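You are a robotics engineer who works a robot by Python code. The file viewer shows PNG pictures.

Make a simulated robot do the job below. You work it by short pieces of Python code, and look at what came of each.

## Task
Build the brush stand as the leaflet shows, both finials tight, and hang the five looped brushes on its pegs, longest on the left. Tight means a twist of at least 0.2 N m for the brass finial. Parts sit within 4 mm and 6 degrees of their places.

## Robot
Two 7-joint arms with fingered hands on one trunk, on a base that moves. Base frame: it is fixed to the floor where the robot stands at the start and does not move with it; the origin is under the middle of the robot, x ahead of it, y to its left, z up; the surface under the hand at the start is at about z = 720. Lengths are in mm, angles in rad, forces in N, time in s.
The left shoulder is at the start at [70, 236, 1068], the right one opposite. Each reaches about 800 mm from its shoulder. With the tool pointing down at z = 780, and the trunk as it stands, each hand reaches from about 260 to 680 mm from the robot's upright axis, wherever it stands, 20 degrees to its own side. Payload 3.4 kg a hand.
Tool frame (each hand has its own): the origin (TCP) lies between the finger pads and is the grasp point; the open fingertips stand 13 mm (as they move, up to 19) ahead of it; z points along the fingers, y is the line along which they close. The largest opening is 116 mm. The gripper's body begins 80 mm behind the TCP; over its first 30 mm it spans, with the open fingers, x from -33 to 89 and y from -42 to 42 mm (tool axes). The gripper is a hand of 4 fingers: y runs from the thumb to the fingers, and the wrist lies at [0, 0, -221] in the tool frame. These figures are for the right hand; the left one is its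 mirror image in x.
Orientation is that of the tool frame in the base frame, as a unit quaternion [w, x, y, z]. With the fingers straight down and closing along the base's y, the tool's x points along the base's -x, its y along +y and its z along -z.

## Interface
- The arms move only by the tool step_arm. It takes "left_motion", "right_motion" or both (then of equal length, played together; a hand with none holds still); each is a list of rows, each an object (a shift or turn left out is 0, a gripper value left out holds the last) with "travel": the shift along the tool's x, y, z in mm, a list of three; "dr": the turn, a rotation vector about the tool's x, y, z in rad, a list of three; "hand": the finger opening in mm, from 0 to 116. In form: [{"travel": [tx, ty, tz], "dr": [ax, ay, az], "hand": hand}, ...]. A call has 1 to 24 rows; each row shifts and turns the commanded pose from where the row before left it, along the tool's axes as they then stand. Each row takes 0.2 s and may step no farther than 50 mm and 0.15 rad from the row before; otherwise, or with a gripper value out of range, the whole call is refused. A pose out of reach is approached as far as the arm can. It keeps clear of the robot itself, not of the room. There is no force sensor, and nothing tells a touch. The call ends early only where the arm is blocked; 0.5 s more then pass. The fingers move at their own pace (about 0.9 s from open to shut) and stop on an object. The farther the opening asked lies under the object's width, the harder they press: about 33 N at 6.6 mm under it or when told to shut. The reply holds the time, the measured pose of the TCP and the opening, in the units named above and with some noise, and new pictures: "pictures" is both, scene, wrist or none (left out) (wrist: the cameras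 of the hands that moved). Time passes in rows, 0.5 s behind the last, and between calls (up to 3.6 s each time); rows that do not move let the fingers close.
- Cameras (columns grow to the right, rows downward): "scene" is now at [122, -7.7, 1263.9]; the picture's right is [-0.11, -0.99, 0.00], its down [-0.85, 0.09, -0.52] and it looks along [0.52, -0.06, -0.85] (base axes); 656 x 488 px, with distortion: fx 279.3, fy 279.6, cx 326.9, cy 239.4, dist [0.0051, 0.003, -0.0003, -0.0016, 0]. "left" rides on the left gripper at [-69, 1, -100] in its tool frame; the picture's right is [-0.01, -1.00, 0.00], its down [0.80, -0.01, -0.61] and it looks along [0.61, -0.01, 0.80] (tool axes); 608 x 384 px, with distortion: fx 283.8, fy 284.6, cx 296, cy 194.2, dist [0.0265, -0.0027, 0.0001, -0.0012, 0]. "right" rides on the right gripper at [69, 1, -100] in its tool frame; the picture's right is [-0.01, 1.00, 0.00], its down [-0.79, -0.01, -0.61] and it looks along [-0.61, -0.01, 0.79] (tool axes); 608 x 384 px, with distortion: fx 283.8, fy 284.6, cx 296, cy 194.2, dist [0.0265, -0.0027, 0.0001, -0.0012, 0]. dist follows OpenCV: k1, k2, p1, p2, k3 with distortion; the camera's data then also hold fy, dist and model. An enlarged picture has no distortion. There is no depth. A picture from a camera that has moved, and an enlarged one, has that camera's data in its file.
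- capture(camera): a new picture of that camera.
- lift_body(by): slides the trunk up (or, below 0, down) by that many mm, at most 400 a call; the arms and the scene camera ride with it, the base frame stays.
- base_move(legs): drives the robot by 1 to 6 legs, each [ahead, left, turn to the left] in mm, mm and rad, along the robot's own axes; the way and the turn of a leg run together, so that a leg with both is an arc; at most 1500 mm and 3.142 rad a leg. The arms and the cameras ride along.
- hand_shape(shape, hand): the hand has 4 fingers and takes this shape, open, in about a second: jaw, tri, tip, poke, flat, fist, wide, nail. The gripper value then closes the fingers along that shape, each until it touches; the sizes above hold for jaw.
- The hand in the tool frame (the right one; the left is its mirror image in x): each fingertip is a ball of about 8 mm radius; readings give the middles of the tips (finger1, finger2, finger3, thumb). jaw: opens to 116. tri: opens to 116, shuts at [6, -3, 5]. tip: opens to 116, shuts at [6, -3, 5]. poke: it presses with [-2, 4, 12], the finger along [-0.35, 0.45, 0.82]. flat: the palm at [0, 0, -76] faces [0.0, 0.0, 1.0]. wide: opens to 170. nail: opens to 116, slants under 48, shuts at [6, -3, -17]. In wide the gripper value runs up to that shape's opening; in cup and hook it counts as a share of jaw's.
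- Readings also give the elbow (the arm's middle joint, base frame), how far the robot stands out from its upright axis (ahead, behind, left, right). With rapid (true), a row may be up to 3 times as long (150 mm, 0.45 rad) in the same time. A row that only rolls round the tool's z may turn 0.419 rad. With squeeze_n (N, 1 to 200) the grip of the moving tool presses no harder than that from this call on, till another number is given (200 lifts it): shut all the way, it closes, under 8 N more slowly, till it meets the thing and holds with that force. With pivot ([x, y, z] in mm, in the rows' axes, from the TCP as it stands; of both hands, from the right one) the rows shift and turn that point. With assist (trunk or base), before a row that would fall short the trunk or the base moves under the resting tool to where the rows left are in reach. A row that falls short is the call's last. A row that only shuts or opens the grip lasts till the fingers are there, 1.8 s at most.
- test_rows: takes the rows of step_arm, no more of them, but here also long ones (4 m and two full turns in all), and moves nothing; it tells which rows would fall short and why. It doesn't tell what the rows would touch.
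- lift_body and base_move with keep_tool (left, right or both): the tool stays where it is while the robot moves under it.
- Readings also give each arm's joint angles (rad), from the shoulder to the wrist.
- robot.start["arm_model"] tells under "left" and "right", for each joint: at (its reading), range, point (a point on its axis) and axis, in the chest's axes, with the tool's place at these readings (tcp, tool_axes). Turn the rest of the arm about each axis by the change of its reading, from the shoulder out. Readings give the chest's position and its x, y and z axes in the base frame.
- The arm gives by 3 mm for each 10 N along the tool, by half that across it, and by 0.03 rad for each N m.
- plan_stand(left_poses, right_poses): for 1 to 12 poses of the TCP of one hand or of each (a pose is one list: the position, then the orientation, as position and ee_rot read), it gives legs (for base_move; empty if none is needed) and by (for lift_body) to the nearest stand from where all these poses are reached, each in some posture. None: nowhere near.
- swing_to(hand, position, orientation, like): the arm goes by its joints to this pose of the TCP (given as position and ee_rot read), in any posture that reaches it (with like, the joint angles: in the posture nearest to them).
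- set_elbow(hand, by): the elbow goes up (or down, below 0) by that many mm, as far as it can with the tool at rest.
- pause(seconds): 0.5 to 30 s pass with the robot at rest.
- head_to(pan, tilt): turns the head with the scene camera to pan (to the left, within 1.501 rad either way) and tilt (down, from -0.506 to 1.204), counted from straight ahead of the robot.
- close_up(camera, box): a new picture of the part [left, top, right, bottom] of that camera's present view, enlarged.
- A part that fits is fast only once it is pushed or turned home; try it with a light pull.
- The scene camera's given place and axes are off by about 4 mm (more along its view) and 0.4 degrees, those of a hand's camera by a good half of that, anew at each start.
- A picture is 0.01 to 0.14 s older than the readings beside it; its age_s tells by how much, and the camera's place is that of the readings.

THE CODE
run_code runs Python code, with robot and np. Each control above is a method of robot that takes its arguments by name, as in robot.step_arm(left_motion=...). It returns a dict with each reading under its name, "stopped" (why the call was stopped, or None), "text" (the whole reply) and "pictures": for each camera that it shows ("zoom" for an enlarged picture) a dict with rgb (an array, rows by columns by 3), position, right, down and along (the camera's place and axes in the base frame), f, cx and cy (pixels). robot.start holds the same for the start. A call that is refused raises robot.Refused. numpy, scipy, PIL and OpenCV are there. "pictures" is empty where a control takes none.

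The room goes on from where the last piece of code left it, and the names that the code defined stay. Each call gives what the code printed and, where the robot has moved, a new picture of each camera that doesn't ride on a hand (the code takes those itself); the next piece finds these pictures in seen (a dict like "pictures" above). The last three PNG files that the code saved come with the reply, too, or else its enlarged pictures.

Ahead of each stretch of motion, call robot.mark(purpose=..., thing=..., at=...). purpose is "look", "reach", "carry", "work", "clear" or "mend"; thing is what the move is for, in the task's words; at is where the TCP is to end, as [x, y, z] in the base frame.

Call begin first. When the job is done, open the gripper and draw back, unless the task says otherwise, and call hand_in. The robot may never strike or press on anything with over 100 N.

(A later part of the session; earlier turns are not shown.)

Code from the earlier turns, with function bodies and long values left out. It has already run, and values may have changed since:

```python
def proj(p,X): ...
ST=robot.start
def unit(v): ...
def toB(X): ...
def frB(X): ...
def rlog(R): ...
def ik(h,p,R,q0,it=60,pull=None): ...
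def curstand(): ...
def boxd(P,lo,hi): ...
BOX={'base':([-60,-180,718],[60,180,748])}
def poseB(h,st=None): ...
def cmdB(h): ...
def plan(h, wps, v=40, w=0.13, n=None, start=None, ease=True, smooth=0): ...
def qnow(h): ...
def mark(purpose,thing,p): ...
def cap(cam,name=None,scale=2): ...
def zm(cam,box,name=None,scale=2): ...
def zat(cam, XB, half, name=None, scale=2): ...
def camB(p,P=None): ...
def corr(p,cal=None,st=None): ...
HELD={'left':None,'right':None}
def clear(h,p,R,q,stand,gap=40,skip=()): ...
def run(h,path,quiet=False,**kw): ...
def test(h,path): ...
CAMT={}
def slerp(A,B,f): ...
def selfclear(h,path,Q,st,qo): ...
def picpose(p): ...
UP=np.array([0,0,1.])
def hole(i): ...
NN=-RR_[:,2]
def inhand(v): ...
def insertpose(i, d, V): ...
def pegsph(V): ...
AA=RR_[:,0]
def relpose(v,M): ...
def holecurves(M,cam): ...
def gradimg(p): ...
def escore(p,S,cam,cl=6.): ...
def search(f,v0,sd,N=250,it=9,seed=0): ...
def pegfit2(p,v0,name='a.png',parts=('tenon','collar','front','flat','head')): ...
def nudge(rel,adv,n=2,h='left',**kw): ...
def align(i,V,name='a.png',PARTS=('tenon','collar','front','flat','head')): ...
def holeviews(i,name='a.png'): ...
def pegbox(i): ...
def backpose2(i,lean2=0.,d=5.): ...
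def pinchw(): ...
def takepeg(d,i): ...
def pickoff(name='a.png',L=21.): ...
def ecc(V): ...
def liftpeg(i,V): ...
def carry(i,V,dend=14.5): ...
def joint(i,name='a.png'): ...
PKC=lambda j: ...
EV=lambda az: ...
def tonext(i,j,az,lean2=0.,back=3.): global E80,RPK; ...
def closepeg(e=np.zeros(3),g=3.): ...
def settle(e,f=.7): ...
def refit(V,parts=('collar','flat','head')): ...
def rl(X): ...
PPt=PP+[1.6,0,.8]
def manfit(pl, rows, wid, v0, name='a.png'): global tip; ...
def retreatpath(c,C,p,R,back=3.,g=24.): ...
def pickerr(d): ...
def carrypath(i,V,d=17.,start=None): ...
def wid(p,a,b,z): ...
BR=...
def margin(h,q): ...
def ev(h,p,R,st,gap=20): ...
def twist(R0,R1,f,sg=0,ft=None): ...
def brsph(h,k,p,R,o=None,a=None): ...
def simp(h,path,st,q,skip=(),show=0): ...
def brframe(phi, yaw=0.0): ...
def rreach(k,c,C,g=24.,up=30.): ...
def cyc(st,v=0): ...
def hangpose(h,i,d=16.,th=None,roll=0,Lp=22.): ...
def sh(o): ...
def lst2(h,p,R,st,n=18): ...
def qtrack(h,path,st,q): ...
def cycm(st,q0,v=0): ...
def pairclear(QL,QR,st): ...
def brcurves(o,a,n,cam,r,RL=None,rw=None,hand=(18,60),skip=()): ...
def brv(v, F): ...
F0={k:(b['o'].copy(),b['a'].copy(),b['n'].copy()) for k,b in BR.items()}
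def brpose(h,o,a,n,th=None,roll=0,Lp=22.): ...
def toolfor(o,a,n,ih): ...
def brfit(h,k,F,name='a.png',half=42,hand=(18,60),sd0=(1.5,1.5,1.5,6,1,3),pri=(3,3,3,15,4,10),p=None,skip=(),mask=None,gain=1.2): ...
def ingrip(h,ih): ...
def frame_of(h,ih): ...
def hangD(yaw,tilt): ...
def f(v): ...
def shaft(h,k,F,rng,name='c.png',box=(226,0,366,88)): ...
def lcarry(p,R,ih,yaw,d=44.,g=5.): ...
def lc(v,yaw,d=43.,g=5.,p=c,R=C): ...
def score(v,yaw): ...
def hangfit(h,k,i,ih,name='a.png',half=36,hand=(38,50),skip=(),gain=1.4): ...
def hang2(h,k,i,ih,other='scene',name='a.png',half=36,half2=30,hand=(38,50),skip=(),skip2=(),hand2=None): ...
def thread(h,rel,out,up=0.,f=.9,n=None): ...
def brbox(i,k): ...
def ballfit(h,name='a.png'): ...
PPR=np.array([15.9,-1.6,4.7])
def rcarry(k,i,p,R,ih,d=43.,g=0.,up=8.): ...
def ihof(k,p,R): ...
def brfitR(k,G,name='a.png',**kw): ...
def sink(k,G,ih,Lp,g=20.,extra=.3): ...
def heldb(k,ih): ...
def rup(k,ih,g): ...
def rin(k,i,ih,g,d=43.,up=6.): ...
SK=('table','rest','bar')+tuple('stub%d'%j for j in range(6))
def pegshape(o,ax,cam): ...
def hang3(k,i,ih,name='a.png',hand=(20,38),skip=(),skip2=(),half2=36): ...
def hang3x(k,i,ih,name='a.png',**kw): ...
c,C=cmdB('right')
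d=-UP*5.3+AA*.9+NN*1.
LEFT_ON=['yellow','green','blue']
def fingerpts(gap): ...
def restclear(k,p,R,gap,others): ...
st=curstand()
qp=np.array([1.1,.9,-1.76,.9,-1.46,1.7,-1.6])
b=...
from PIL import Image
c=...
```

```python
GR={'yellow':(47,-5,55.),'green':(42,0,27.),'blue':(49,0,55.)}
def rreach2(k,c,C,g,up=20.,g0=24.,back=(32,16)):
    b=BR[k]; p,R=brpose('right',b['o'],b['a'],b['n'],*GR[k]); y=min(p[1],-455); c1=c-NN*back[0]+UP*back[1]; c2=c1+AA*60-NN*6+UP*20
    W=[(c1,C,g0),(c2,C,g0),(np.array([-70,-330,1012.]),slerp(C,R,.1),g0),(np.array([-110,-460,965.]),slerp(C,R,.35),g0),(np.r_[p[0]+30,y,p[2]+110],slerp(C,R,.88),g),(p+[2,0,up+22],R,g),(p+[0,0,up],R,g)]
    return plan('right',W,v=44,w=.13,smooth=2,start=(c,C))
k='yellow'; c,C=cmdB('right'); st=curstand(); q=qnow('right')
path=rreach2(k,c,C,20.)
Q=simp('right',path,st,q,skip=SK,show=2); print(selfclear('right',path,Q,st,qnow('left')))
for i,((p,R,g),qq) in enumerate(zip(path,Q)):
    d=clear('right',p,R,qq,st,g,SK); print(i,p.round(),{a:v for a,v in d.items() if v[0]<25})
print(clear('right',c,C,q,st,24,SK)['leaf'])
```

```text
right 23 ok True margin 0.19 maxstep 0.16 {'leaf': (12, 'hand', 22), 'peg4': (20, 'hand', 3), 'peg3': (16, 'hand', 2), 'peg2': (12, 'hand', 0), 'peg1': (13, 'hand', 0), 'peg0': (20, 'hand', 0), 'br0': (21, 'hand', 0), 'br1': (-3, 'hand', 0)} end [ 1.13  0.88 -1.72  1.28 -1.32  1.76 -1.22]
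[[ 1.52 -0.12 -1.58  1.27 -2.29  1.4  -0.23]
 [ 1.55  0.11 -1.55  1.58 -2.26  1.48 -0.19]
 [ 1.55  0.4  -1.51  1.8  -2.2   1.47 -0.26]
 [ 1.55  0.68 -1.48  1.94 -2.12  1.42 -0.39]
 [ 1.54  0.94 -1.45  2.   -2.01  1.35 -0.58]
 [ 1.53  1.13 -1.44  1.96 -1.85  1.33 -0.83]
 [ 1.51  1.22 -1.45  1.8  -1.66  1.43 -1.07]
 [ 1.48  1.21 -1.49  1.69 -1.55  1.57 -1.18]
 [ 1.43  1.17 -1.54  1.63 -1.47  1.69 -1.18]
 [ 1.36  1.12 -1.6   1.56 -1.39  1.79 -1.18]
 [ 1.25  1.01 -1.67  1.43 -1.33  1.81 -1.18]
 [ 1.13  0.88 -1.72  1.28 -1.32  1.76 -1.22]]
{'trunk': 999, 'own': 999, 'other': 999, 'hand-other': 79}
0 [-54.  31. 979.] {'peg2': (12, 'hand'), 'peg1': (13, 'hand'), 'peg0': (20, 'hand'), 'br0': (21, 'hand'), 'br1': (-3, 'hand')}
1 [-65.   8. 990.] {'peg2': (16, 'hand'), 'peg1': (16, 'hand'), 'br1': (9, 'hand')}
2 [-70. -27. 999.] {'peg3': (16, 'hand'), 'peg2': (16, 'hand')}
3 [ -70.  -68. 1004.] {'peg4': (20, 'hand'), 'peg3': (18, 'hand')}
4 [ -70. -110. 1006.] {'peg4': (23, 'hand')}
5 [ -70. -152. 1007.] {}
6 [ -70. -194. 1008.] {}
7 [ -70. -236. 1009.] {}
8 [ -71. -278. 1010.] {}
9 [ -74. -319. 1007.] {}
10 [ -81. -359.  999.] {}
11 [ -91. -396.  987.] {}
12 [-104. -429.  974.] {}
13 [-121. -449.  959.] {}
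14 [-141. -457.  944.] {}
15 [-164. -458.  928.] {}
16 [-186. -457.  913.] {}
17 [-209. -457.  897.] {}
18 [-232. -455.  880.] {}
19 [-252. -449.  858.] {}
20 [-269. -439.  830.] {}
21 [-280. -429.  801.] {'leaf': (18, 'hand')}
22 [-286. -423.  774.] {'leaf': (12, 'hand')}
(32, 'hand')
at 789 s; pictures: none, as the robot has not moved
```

```python
def rreach2(k,c,C,g,up=20.,g0=24.,back=(30,13)):
    b=BR[k]; p,R=brpose('right',b['o'],b['a'],b['n'],*GR[k]); y=min(p[1],-455); d=-NN*back[0]+UP*back[1]; c1=c+d; c2=c1+AA*55-NN*14+UP*20
    W=[(c1+AA*12-NN*9+UP*8,C,g0),(c2,C,g0),(np.array([-72,-330,1012.]),slerp(C,R,.1),g0),(np.array([-110,-460,965.]),slerp(C,R,.35),g0),(np.r_[p[0]+30,y,p[2]+110],slerp(C,R,.88),g),(p+[2,0,up+22],R,g),(p+[0,0,up],R,g)]
    return [[c+d*.35,C,g0],[c1,C,g0]]+plan('right',W,v=47,w=.13,smooth=2,start=(c1,C))
path=rreach2(k,c,C,20.)
Q=simp('right',path,st,q,skip=SK); print(selfclear('right',path,Q,st,qnow('left')))
for i,((p,R,g),qq) in enumerate(zip(path,Q)):
    d=clear('right',p,R,qq,st,g,SK)
    if i<6 or i>len(path)-5: print(i,p.round(),{a:v for a,v in d.items() if v[0]<25})
print(restclear(k,path[-1][0],path[-1][1],20,['blue','green'])); test('right',path)
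```

```text
right 23 ok True margin 0.19 maxstep 0.16 {'leaf': (12, 'hand', 22), 'peg3': (22, 'hand', 3), 'peg2': (12, 'hand', 0), 'peg1': (19, 'hand', 0), 'peg0': (11, 'hand', 0), 'br0': (9, 'hand', 0), 'br1': (2, 'hand', 0)} end [ 1.13  0.88 -1.72  1.28 -1.32  1.76 -1.22]
{'trunk': 999, 'own': 999, 'other': 999, 'hand-other': 68}
0 [-49.  42. 972.] {'peg2': (12, 'hand'), 'peg1': (19, 'hand'), 'peg0': (11, 'hand'), 'br0': (9, 'hand'), 'br1': (2, 'hand')}
1 [-68.  40. 980.] {'peg1': (23, 'hand'), 'peg0': (24, 'hand'), 'br0': (17, 'hand'), 'br1': (11, 'hand')}
2 [-73.  12. 990.] {'peg2': (22, 'hand'), 'peg1': (22, 'hand'), 'br1': (16, 'hand')}
3 [-76. -24. 997.] {'peg3': (22, 'hand'), 'peg2': (22, 'hand')}
4 [ -76.  -68. 1002.] {'peg3': (24, 'hand')}
5 [ -75. -113. 1004.] {}
19 [-248. -450.  862.] {}
20 [-266. -440.  833.] {}
21 [-279. -430.  803.] {'leaf': (19, 'hand')}
22 [-286. -423.  774.] {'leaf': (12, 'hand')}
{}
every row is in reach
at 789 s; pictures: scene
```

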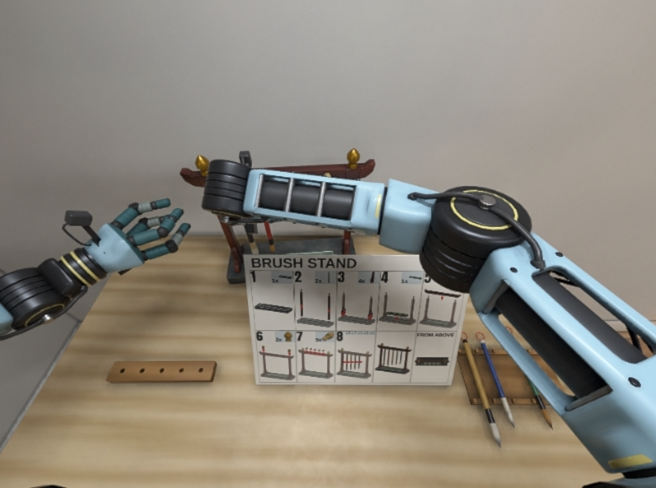

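```python
path=rreach2(k,c,C,20.,up=15.)
Q=simp('right',path,st,q,skip=SK); print(restclear(k,path[-1][0],path[-1][1],20,['blue','green']))
mark('clear','red brush',path[1][0]); 
# one flowing call: the mark changes between the withdrawal and the reach
run('right',path[:2],quiet=True)
mark('reach','yellow brush',path[-1][0]); 
b=BR[k]; run('right',path[2:])
G,ih,p=brfitR(k,(b['o'],b['a'],b['n']),hand=(20,44),pri=(4,4,4,10,1,1),sd0=(2,2,2,3,.5,.5)); ingrip('right',ih); print(G[0].round(1),G[1].round(3))
cap('right','b.png'); cap('left','c.png')
```

```text
right 23 ok True margin 0.19 maxstep 0.16 {'leaf': (12, 'hand', 22), 'peg3': (22, 'hand', 3), 'peg2': (12, 'hand', 0), 'peg1': (19, 'hand', 0), 'peg0': (11, 'hand', 0), 'br0': (9, 'hand', 0), 'br1': (2, 'hand', 0)} end [ 1.12  0.87 -1.72  1.26 -1.32  1.75 -1.23]
{'stub': 11.2}
right t 794.3 at [-288.12 -423.61  769.6 ] err [-1.65 -0.72  0.15] rot err mrad [3.78 1.52 6.21] gap 18.9 q [1.13, 0.87, -1.73, 1.28, -1.32, 1.75, -1.23] elb [-371. -526. 1081.] chest z 1170.8
  score 4.5 n 27 res 0.02 v [-0.1 -1.5  1.  -1.6  0.   0.1] sd [0.7 0.2 0.6 5.3 0.4 0.9]
  pinch at 58.3 from the loop, axis 13.9 beyond the tips, side 0.3; pitch 46.8 roll -3.6 yaw -0.2
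[-222.2 -423.   738.2] [-1.  0.  0.]
at 794 s; pictures: scene, a.png, b.png, c.png
```

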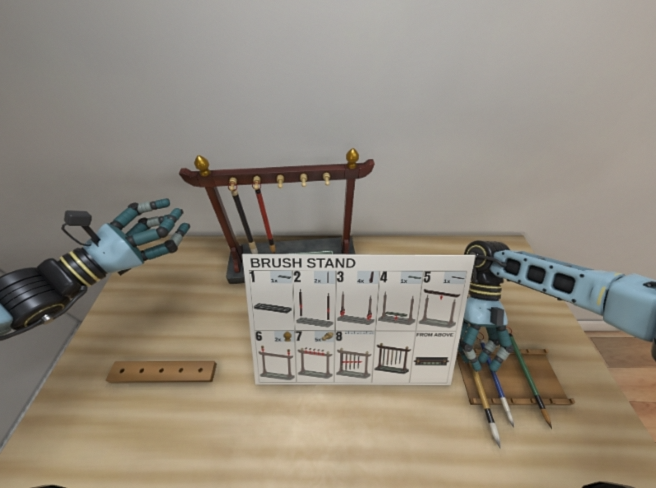

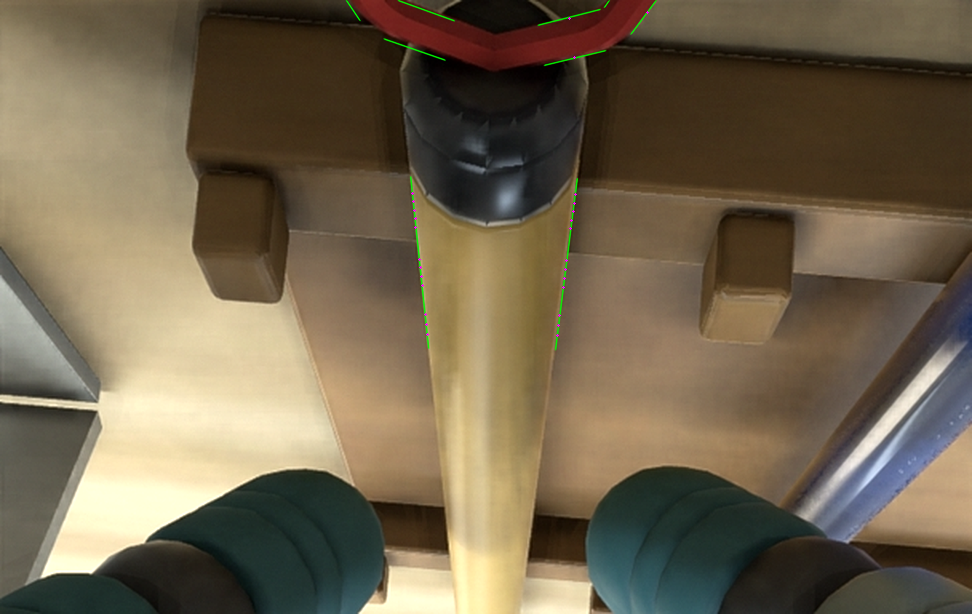

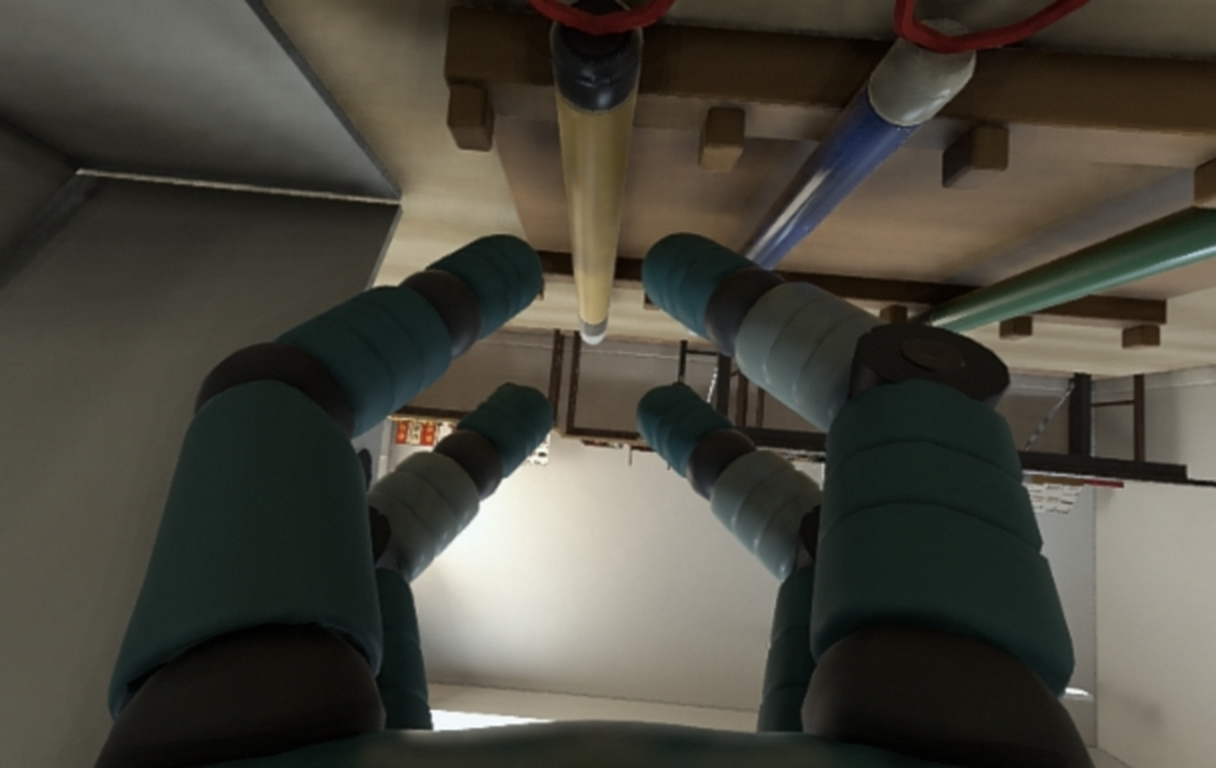

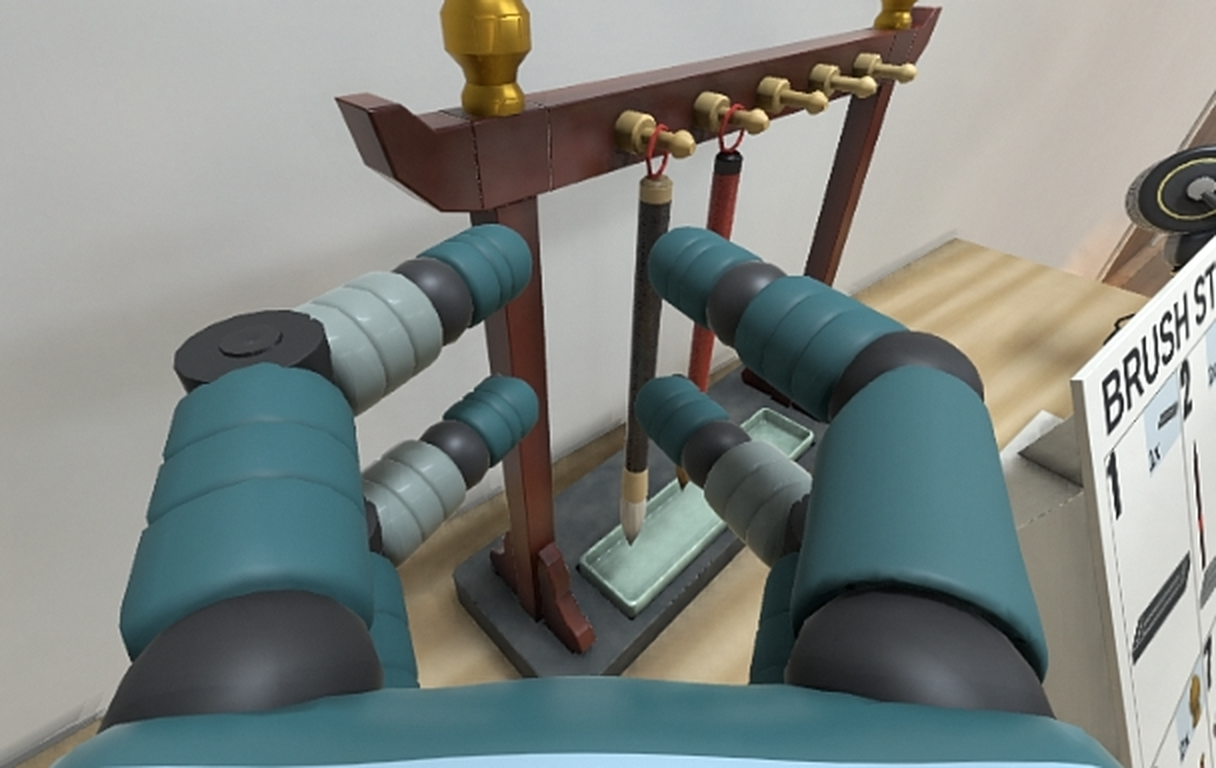

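```python
print(PPR)
p=zm('right',[176,0,416,152]); print(p['rgb'].shape)
import cv2
def boxedges(lo,hi):
    V=np.array([[x,y,z] for x in (lo[0],hi[0]) for y in (lo[1],hi[1]) for z in (lo[2],hi[2])],float)
    return [(V[i],V[j]) for i in range(8) for j in range(i+1,8) if np.sum(V[i]!=V[j])==1]
def over(p,segs,name,s=2,gain=1.5):
    im=cv2.resize(np.clip(p['rgb']*gain,0,255).astype(np.uint8),None,fx=s,fy=s,interpolation=cv2.INTER_CUBIC); q_=corr(p)
    for a,b_ in segs:
        uv=(proj(q_,frB(np.linspace(a,b_,8)))+.5)*s-.5
        cv2.polylines(im,[np.round(uv).astype(np.int32)],False,(0,255,0),1,cv2.LINE_AA)
    Image.fromarray(im).save(name)
over(p,boxedges(*BOX['stub0'])+boxedges(*BOX['stub1'])+boxedges(*BOX['bar']),'a.png')
```

```text
[15.9 -1.6  4.7]
(384, 608, 3)
at 794 s; pictures: a.png
```

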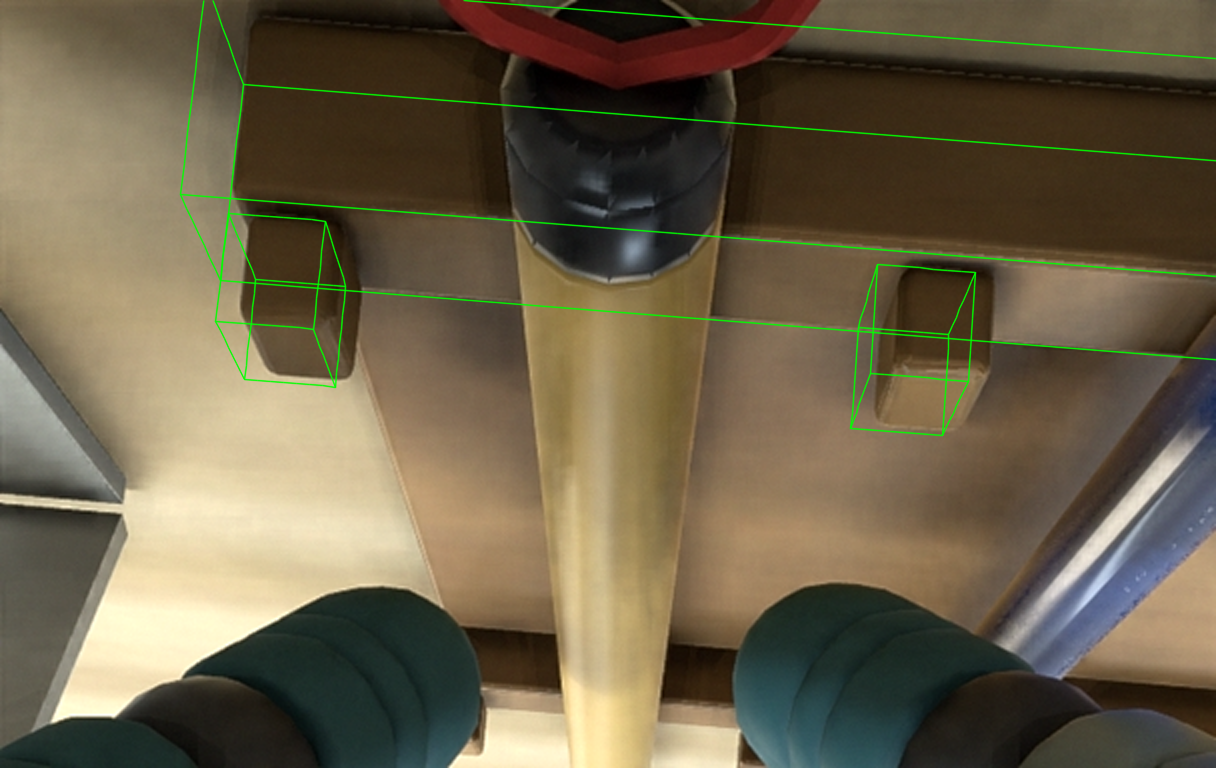

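```python
G0=(np.array([-222.2,-423.,737.8]),G[1],G[2]); t,T=poseB('right'); ih0=(T.T@(G0[0]-t),ih[1])
sink(k,G0,ih0,55.5)
G,ih,p=brfitR(k,G0,hand=(20,50),pri=(2,3,2,10,1,1),sd0=(1,1.5,1,3,.5,.5)); ingrip('right',ih); print(G[0].round(1),G[1].round(3))
cap('right','b.png')
```

```text
pinch at 58.6 from the loop, axis 16.6 beyond the tips, side 3.9; pitch 46.8 roll -3.6 yaw -0.2
  move [  3.   -2.4 -17.2]
right t 795.6 at [-282.78 -426.09  752.4 ] err [ 0.64 -0.83  0.12] rot err mrad [ 4.52 -2.88  3.37] gap 18.9 q [1.1, 0.83, -1.73, 1.2, -1.33, 1.73, -1.27] elb [-366. -517. 1075.] chest z 1170.8
  score 8.9 n 67 res 0.2 v [-1.   2.3 -0.6  1.6  0.2 -0. ] sd [0.4 0.1 0.2 0.4 0.1 0.4]
  pinch at 52.8 from the loop, axis -1.5 beyond the tips, side -3.0; pitch 46.6 roll -5.2 yaw 0.0
[-223.2 -420.7  737.2] [-1. -0.  0.]
at 796 s; pictures: scene, a.png, b.png
```

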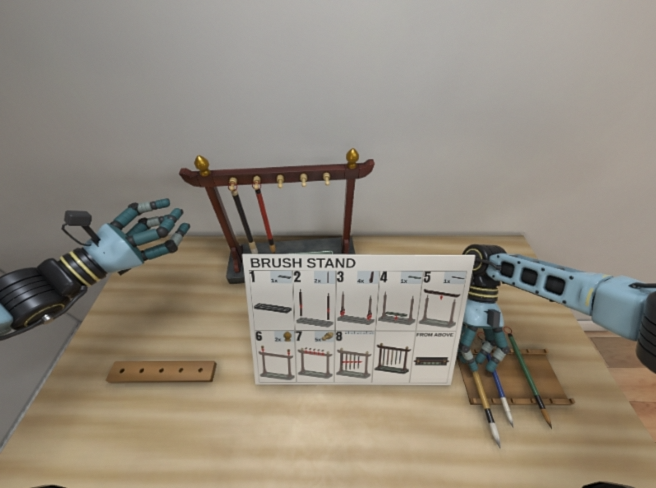

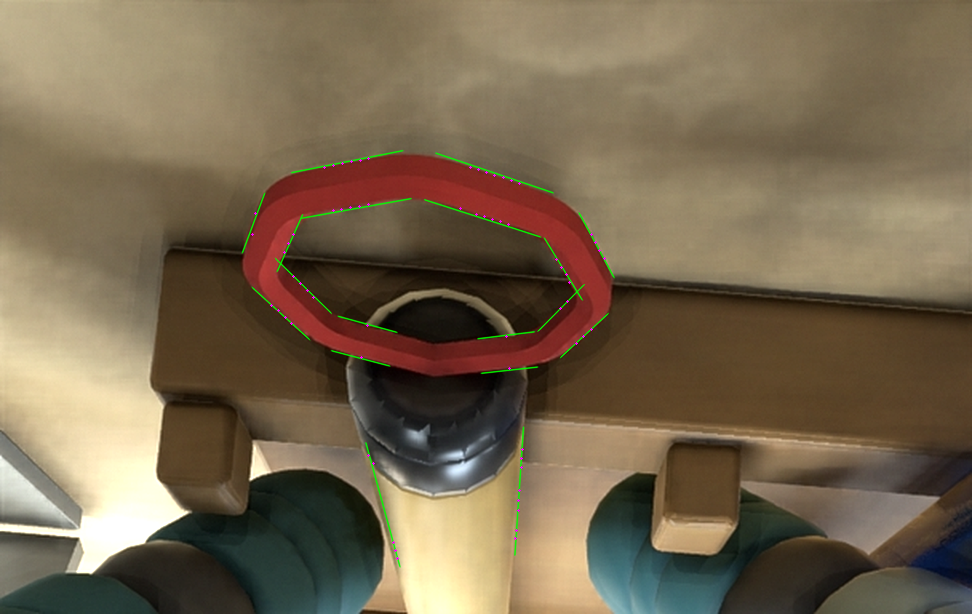

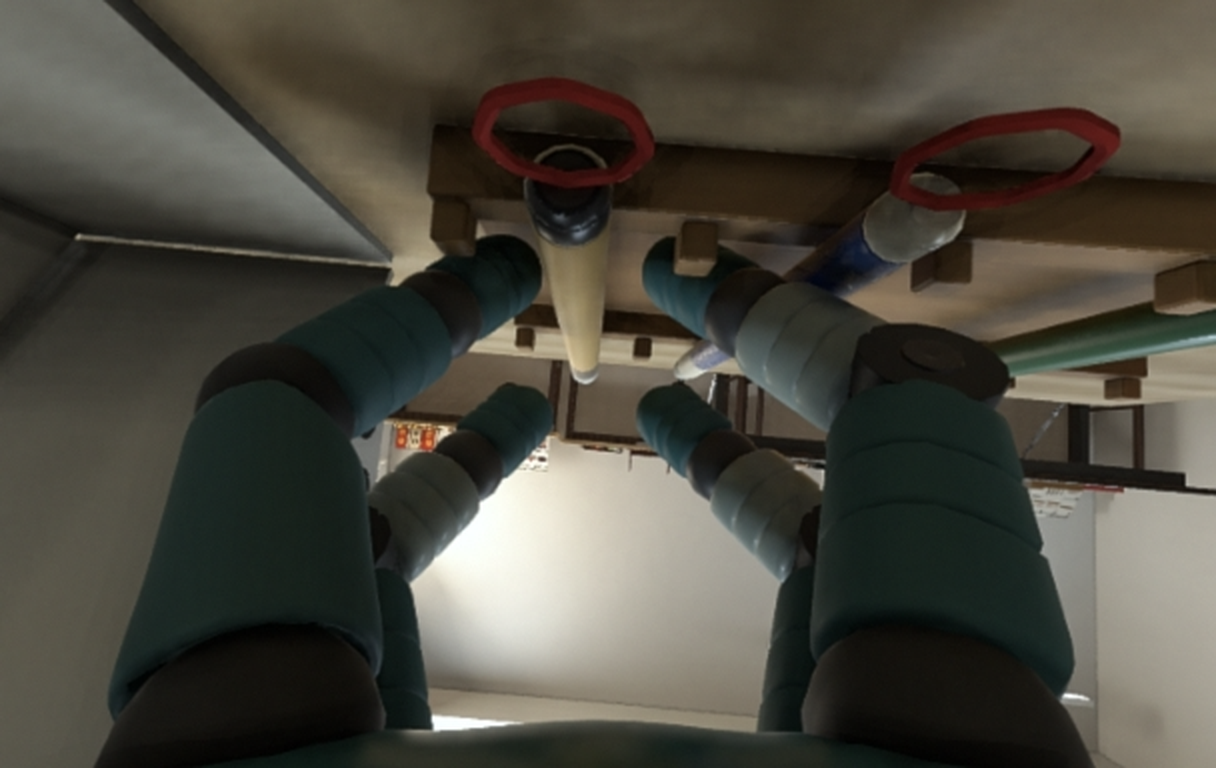

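```python
t1,T1=picpose(p); t2,T2=poseB('right'); print(t1-t2, rlog(T2.T@T1)*1000)
```

```text
[-0.74 -0.44 -2.31] [-0.44  1.94  1.64]
at 796 s; pictures: none, as the robot has not moved
```

```python
c,C=cmdB('right'); run('right',[[c+np.array([-1.3,2.3,0.]),C,20.]])
G,ih,p=brfitR(k,G,hand=(20,50),pri=(2,3,2,10,1,1),sd0=(1,1.5,1,3,.5,.5)); ingrip('right',ih); print(G[0].round(1),G[1].round(3))
cap('right','b.png');
```

```text
right t 796.2 at [-285.2  -424.48  752.7 ] err [-0.48 -1.51  0.42] rot err mrad [ 2.69 -2.8   4.17] gap 19.0 q [1.1, 0.83, -1.73, 1.21, -1.33, 1.72, -1.26] elb [-364. -519. 1072.] chest z 1170.8
  score 8.8 n 69 res 0.19 v [-0.5 -1.8  1.  -0.1  0.2 -0.1] sd [0.3 0.1 0.2 0.4 0.2 0.4]
  pinch at 54.5 from the loop, axis -1.7 beyond the tips, side -0.5; pitch 46.7 roll -5.1 yaw 0.2
[-223.7 -422.5  738.2] [-1.   -0.01 -0.  ]
at 796 s; pictures: scene, a.png, b.png
```

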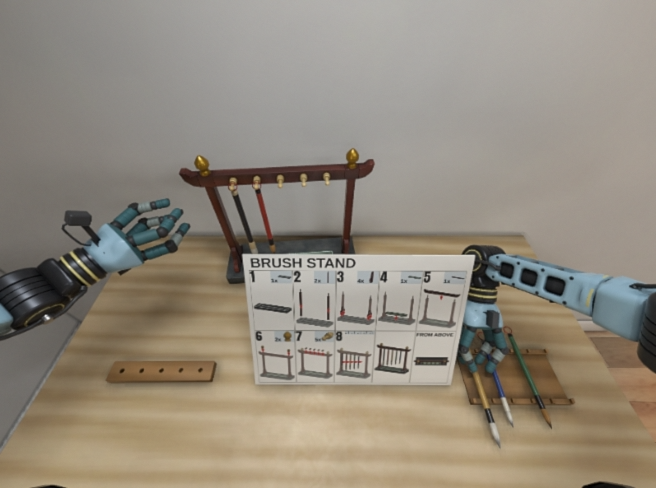

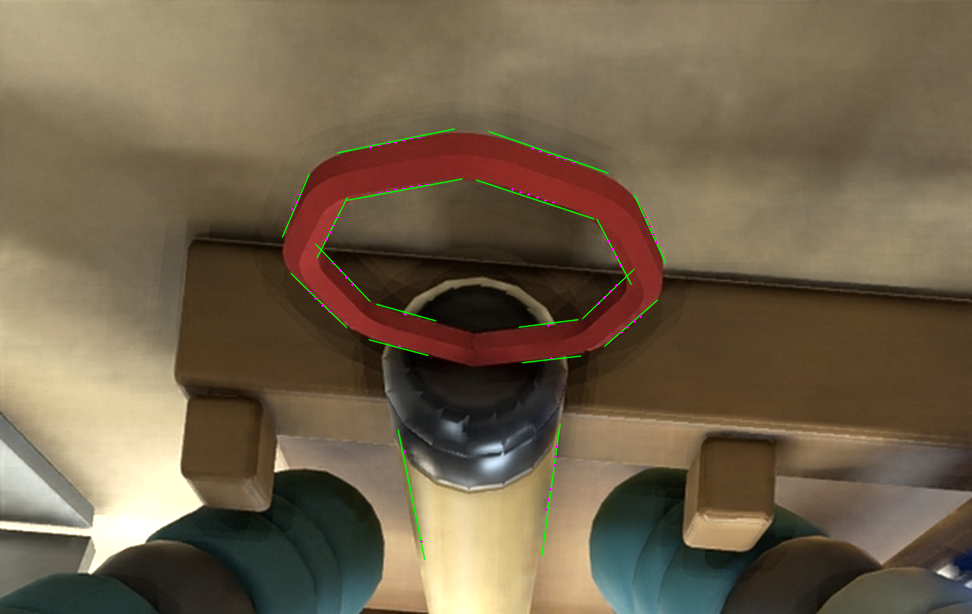

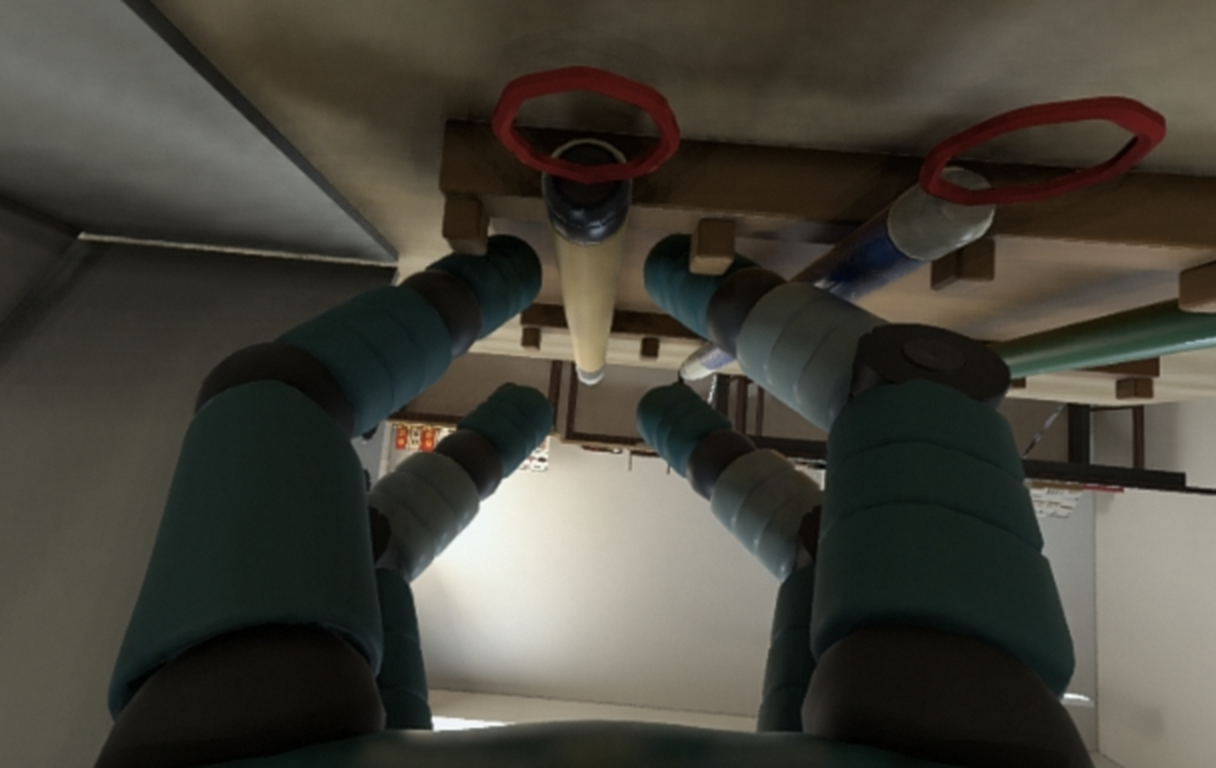

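```python
c,C=cmdB('right'); g=round(2*BR[k]['r']-6.5,1); run('right',[[c,C,g]]*5,squeeze_n=20)
G,ih,p=brfitR(k,G,hand=(20,44),pri=(3,4,3,10,2,5),sd0=(1,2,1,3,.5,2)); ingrip('right',ih); print(G[0].round(1),G[1].round(3))
cap('right','b.png');
```

```text
right t 798.2 at [-286.28 -422.63  752.1 ] err [-1.56  0.34 -0.18] rot err mrad [ 4.52 -2.88  3.37] gap 3.4 q [1.1, 0.83, -1.73, 1.22, -1.33, 1.72, -1.25] elb [-364. -522. 1073.] chest z 1170.8
  score 4.2 n 18 res 0.58 v [-1.3 -1.   2.   3.4 -0.2  1.8] sd [1.9 0.3 1.  1.1 0.5 1.4]
  pinch at 53.7 from the loop, axis -5.8 beyond the tips, side 1.2; pitch 45.0 roll -8.6 yaw -0.1
[-225.  -423.5  740.2] [-1.   -0.    0.03]
at 798 s; pictures: scene, a.png, b.png
```

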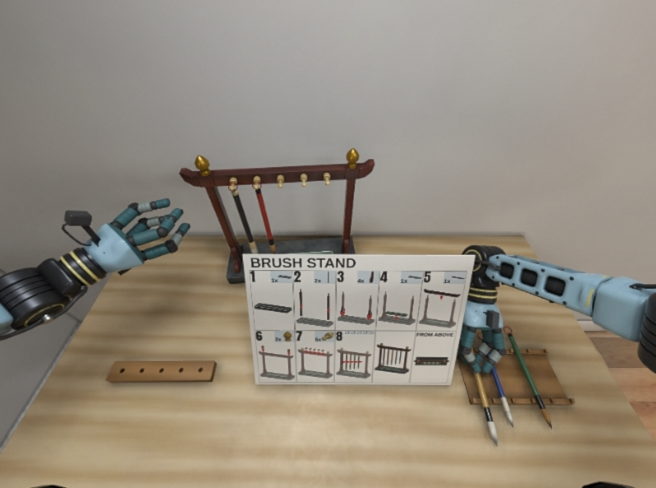

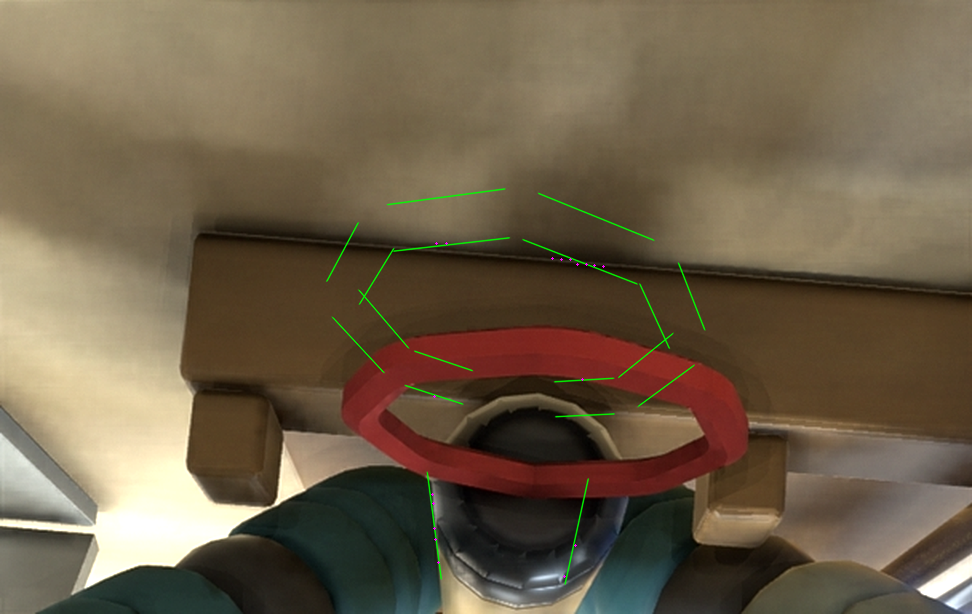

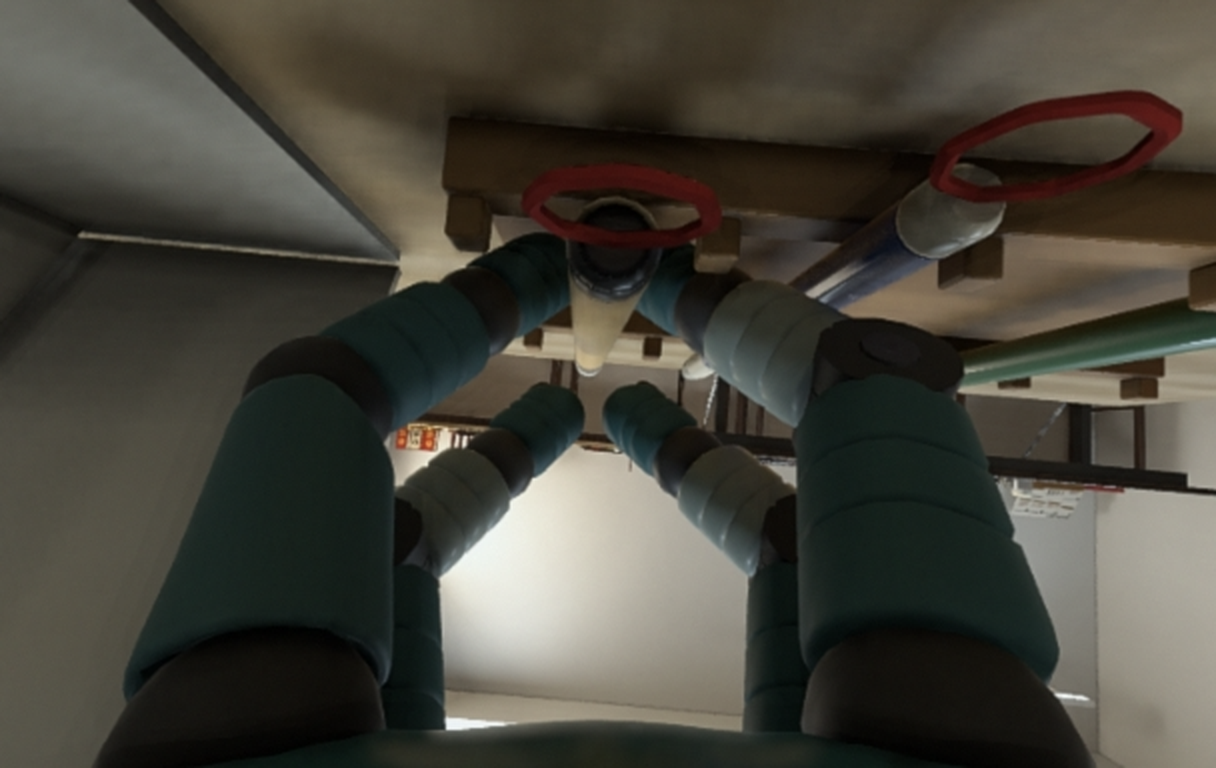

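```python
G1=(np.array([-223.7,-424.5,744.]),unit(np.array([-1,0.01,-0.04])),unit(np.array([-0.04,0.07,1.])))
G1=(G1[0],G1[1],unit(G1[2]-G1[1]*(G1[1]@G1[2])))
G,ih,p=brfitR(k,G1,hand=(20,44),pri=(3,4,4,10,3,5),sd0=(1,2,2,4,1.5,2)); ingrip('right',ih); print(G[0].round(1),G[1].round(3))
print(ST['right_fingertips'], ST['right_shape']); t,T=poseB('right')
F=ST['right_fingertips']
print([ (T.T@(toB(np.array(f))-t)).round(1) for f in (F.values() if hasattr(F,'values') else F)])
zm('right',[236,80,356,200-44],'b.png');
```

```text
score 7.5 n 55 res 0.34 v [ 2.4 -0.9  3.2 -4.  -0.8 -1.3] sd [0.4 0.1 0.2 0.4 0.3 0.4]
  pinch at 58.2 from the loop, axis -7.6 beyond the tips, side 1.7; pitch 50.4 roll -5.1 yaw -1.0
[-221.3 -425.4  747.2] [-1.    0.02 -0.06]
[[18.3, 11.5, 5.0], [-19.2, 9.9, 4.9], [-19.7, -10.6, 4.7], [18.6, -9.8, 5.3]] jaw
[array([ 312.3, -464.9,  826.3]), array([ 287. , -468. ,  853.8]), array([ 283.7, -447.8,  854.9]), array([ 309. , -443.8,  826.5])]
at 798 s; pictures: a.png, b.png
```

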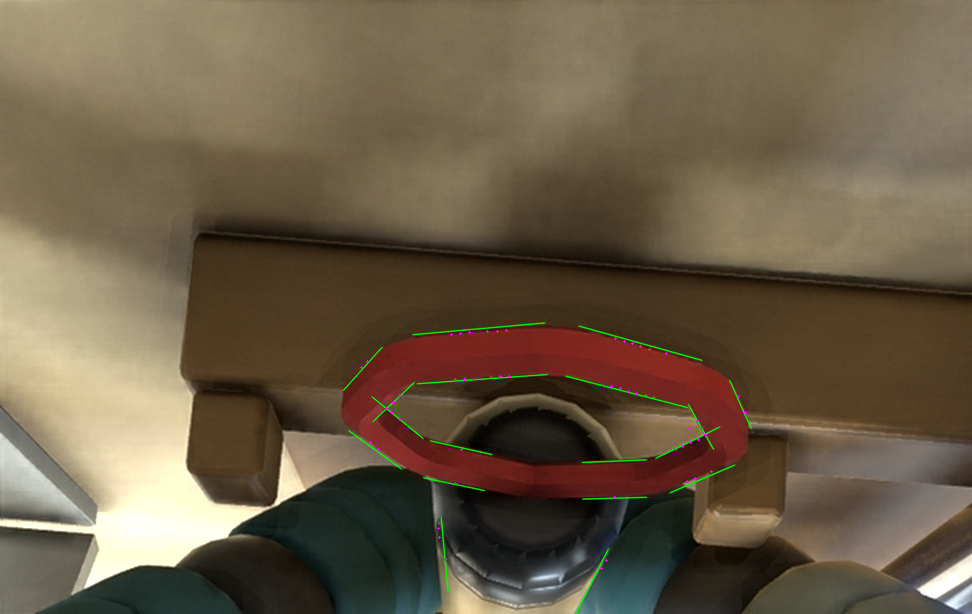

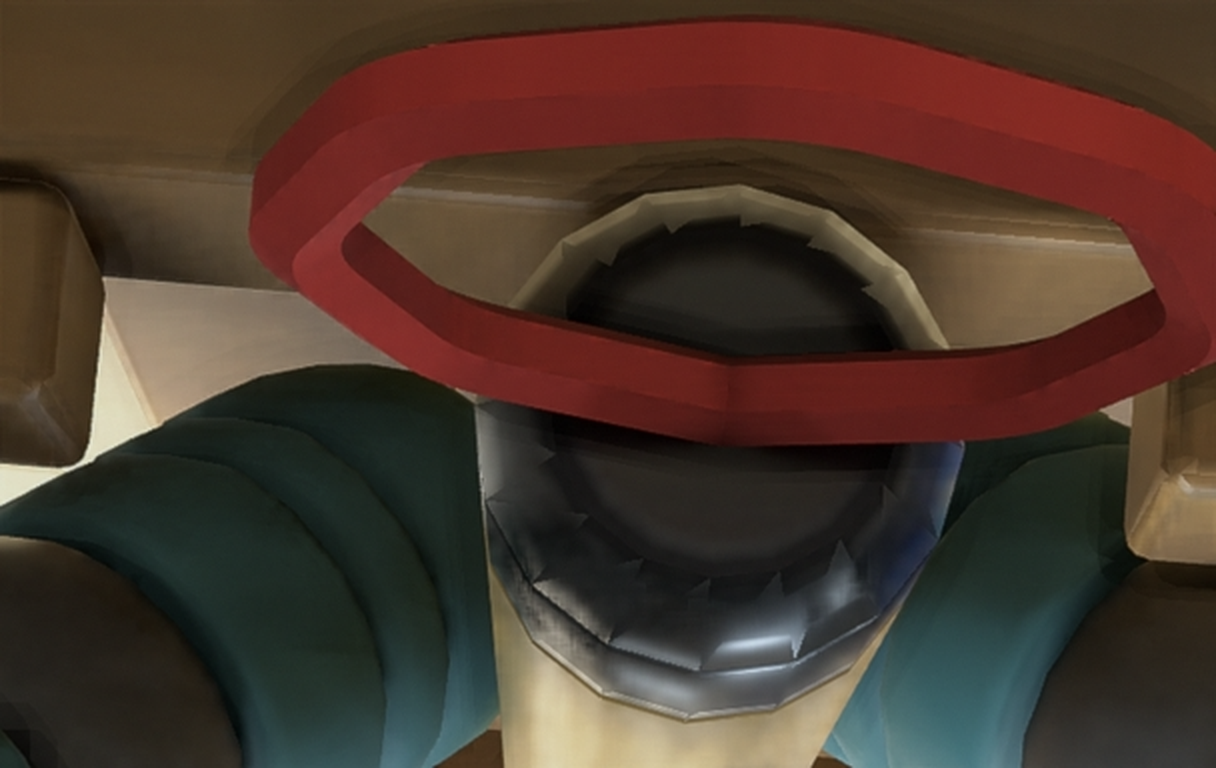

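```python
def tipsover(p,ih,name,gap,r,s=2,gain=2.2,P=None):
    P=PPR if P is None else P
    t,T=picpose(p); o,Rc=camB(p); q_=corr(p)
    im=cv2.resize((255*(p['rgb']/255.)**(1/1.6)).astype(np.uint8),None,fx=s,fy=s,interpolation=cv2.INTER_CUBIC)
    def ring(X,n,r_,col):
        n=unit(n); u=unit(np.cross(n,[0.3,.5,.8])); v=np.cross(n,u); a=np.linspace(0,2*np.pi,60)[:,None]
        uv=(proj(q_,frB(X+r_*(np.cos(a)*u+np.sin(a)*v)))+.5)*s-.5; cv2.polylines(im,[np.round(uv).astype(np.int32)],False,col,1,cv2.LINE_AA)
        c=(proj(q_,frB(X))[0]+.5)*s-.5; cv2.circle(im,tuple(int(round(x)) for x in c),2,col,-1); return c
    for sg in (-1,1):
        X=t+T@(P+[0,sg*(gap/2+8),0]); print(ring(X,X-o,8,(0,255,0)).round())
    if ih is not None:
        a=ih[1][:,0]; X=ih[0]+a*((P-ih[0])@a); print(ring(t+T@X,T@a,r,(255,0,255)).round())
    Image.fromarray(im).save(name)
p2=zm('right',[216,90,376,191]); tipsover(p2,ih,'a.png',5.3,5.5)
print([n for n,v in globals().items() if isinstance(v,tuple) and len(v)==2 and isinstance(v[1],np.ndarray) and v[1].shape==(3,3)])
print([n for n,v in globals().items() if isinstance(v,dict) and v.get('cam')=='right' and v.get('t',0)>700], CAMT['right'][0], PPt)
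```

```text
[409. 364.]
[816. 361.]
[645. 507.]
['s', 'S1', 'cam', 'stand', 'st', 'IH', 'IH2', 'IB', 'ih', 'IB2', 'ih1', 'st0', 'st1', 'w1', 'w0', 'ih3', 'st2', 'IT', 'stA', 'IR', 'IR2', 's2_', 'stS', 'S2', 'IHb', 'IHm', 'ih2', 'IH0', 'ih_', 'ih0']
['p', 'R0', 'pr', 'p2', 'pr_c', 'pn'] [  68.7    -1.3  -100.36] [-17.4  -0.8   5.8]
at 798 s; pictures: a.png
```

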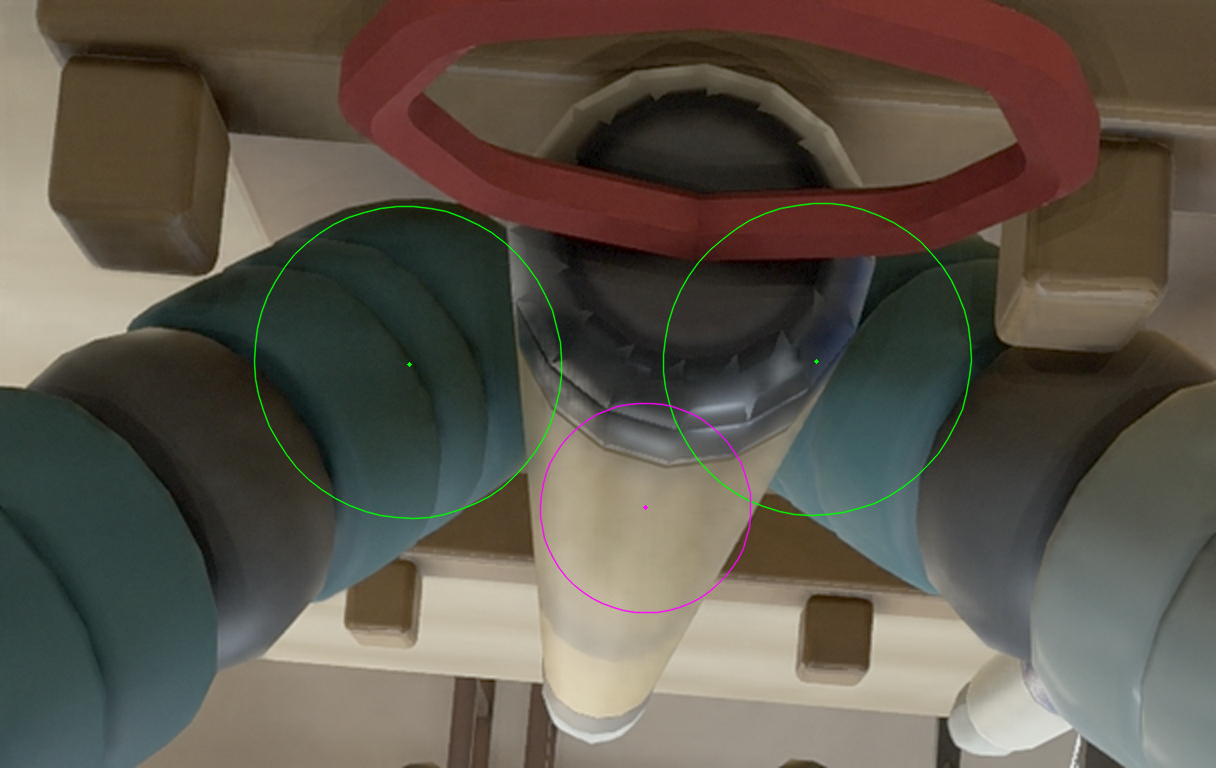

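```python
for n in ['R0','pr','pr_c','pn']: v=globals()[n]; print(n,v['t'],v['f'],v['cx'],v['cy'])
for n in ['ih1','ih2','ih3','ih_','ih0','IH0']:
    print(n,end=' '); ingrip('right',globals()[n])
ims=[cv2.resize((255*(globals()[n]['rgb']/255.)**(1/1.4)).astype(np.uint8),(608,384)) for n in ['R0','pr','pr_c','pn']]
Image.fromarray(np.vstack([np.hstack(ims[:2]),np.hstack(ims[2:])])).save('a.png')
```

```text
R0 716.8 948.0 123.2 623.1
pr 709.1 688.2 250.9 466.4
pr_c 733.0 283.8 296.0 194.2
pn 770.7 641.2 364.5 418.6
ih1   pinch at 8.7 from the loop, axis 22.7 beyond the tips, side -0.0; pitch -0.0 roll -0.0 yaw -90.0
ih2   pinch at 50.0 from the loop, axis -1.5 beyond the tips, side 1.6; pitch 51.0 roll -0.2 yaw -1.4
ih3 code439:16: RuntimeWarning: invalid value encountered in arcsin
  print('  pinch at %.1f from the loop, axis %.1f beyond the tips, side %.1f; pitch %.1f roll %.1f yaw %.1f'%(d@a,e@u,-e[1],np.degrees(np.arcsin(a[2])),np.degrees(np.arcsin(n[1])),np.degrees(np.arcsin(a[1]))))
  pinch at 8.7 from the loop, axis 21.9 beyond the tips, side -0.0; pitch 0.0 roll -0.0 yaw nan
ih_   pinch at 20.7 from the loop, axis 2.2 beyond the tips, side 1.6; pitch 40.0 roll 0.0 yaw -0.0
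ih0   pinch at 58.6 from the loop, axis 16.6 beyond the tips, side 3.9; pitch 46.8 roll -3.6 yaw -0.2
IH0   pinch at 48.8 from the loop, axis 1.3 beyond the tips, side 3.3; pitch 53.5 roll -2.6 yaw -0.4
at 798 s; pictures: a.png
```

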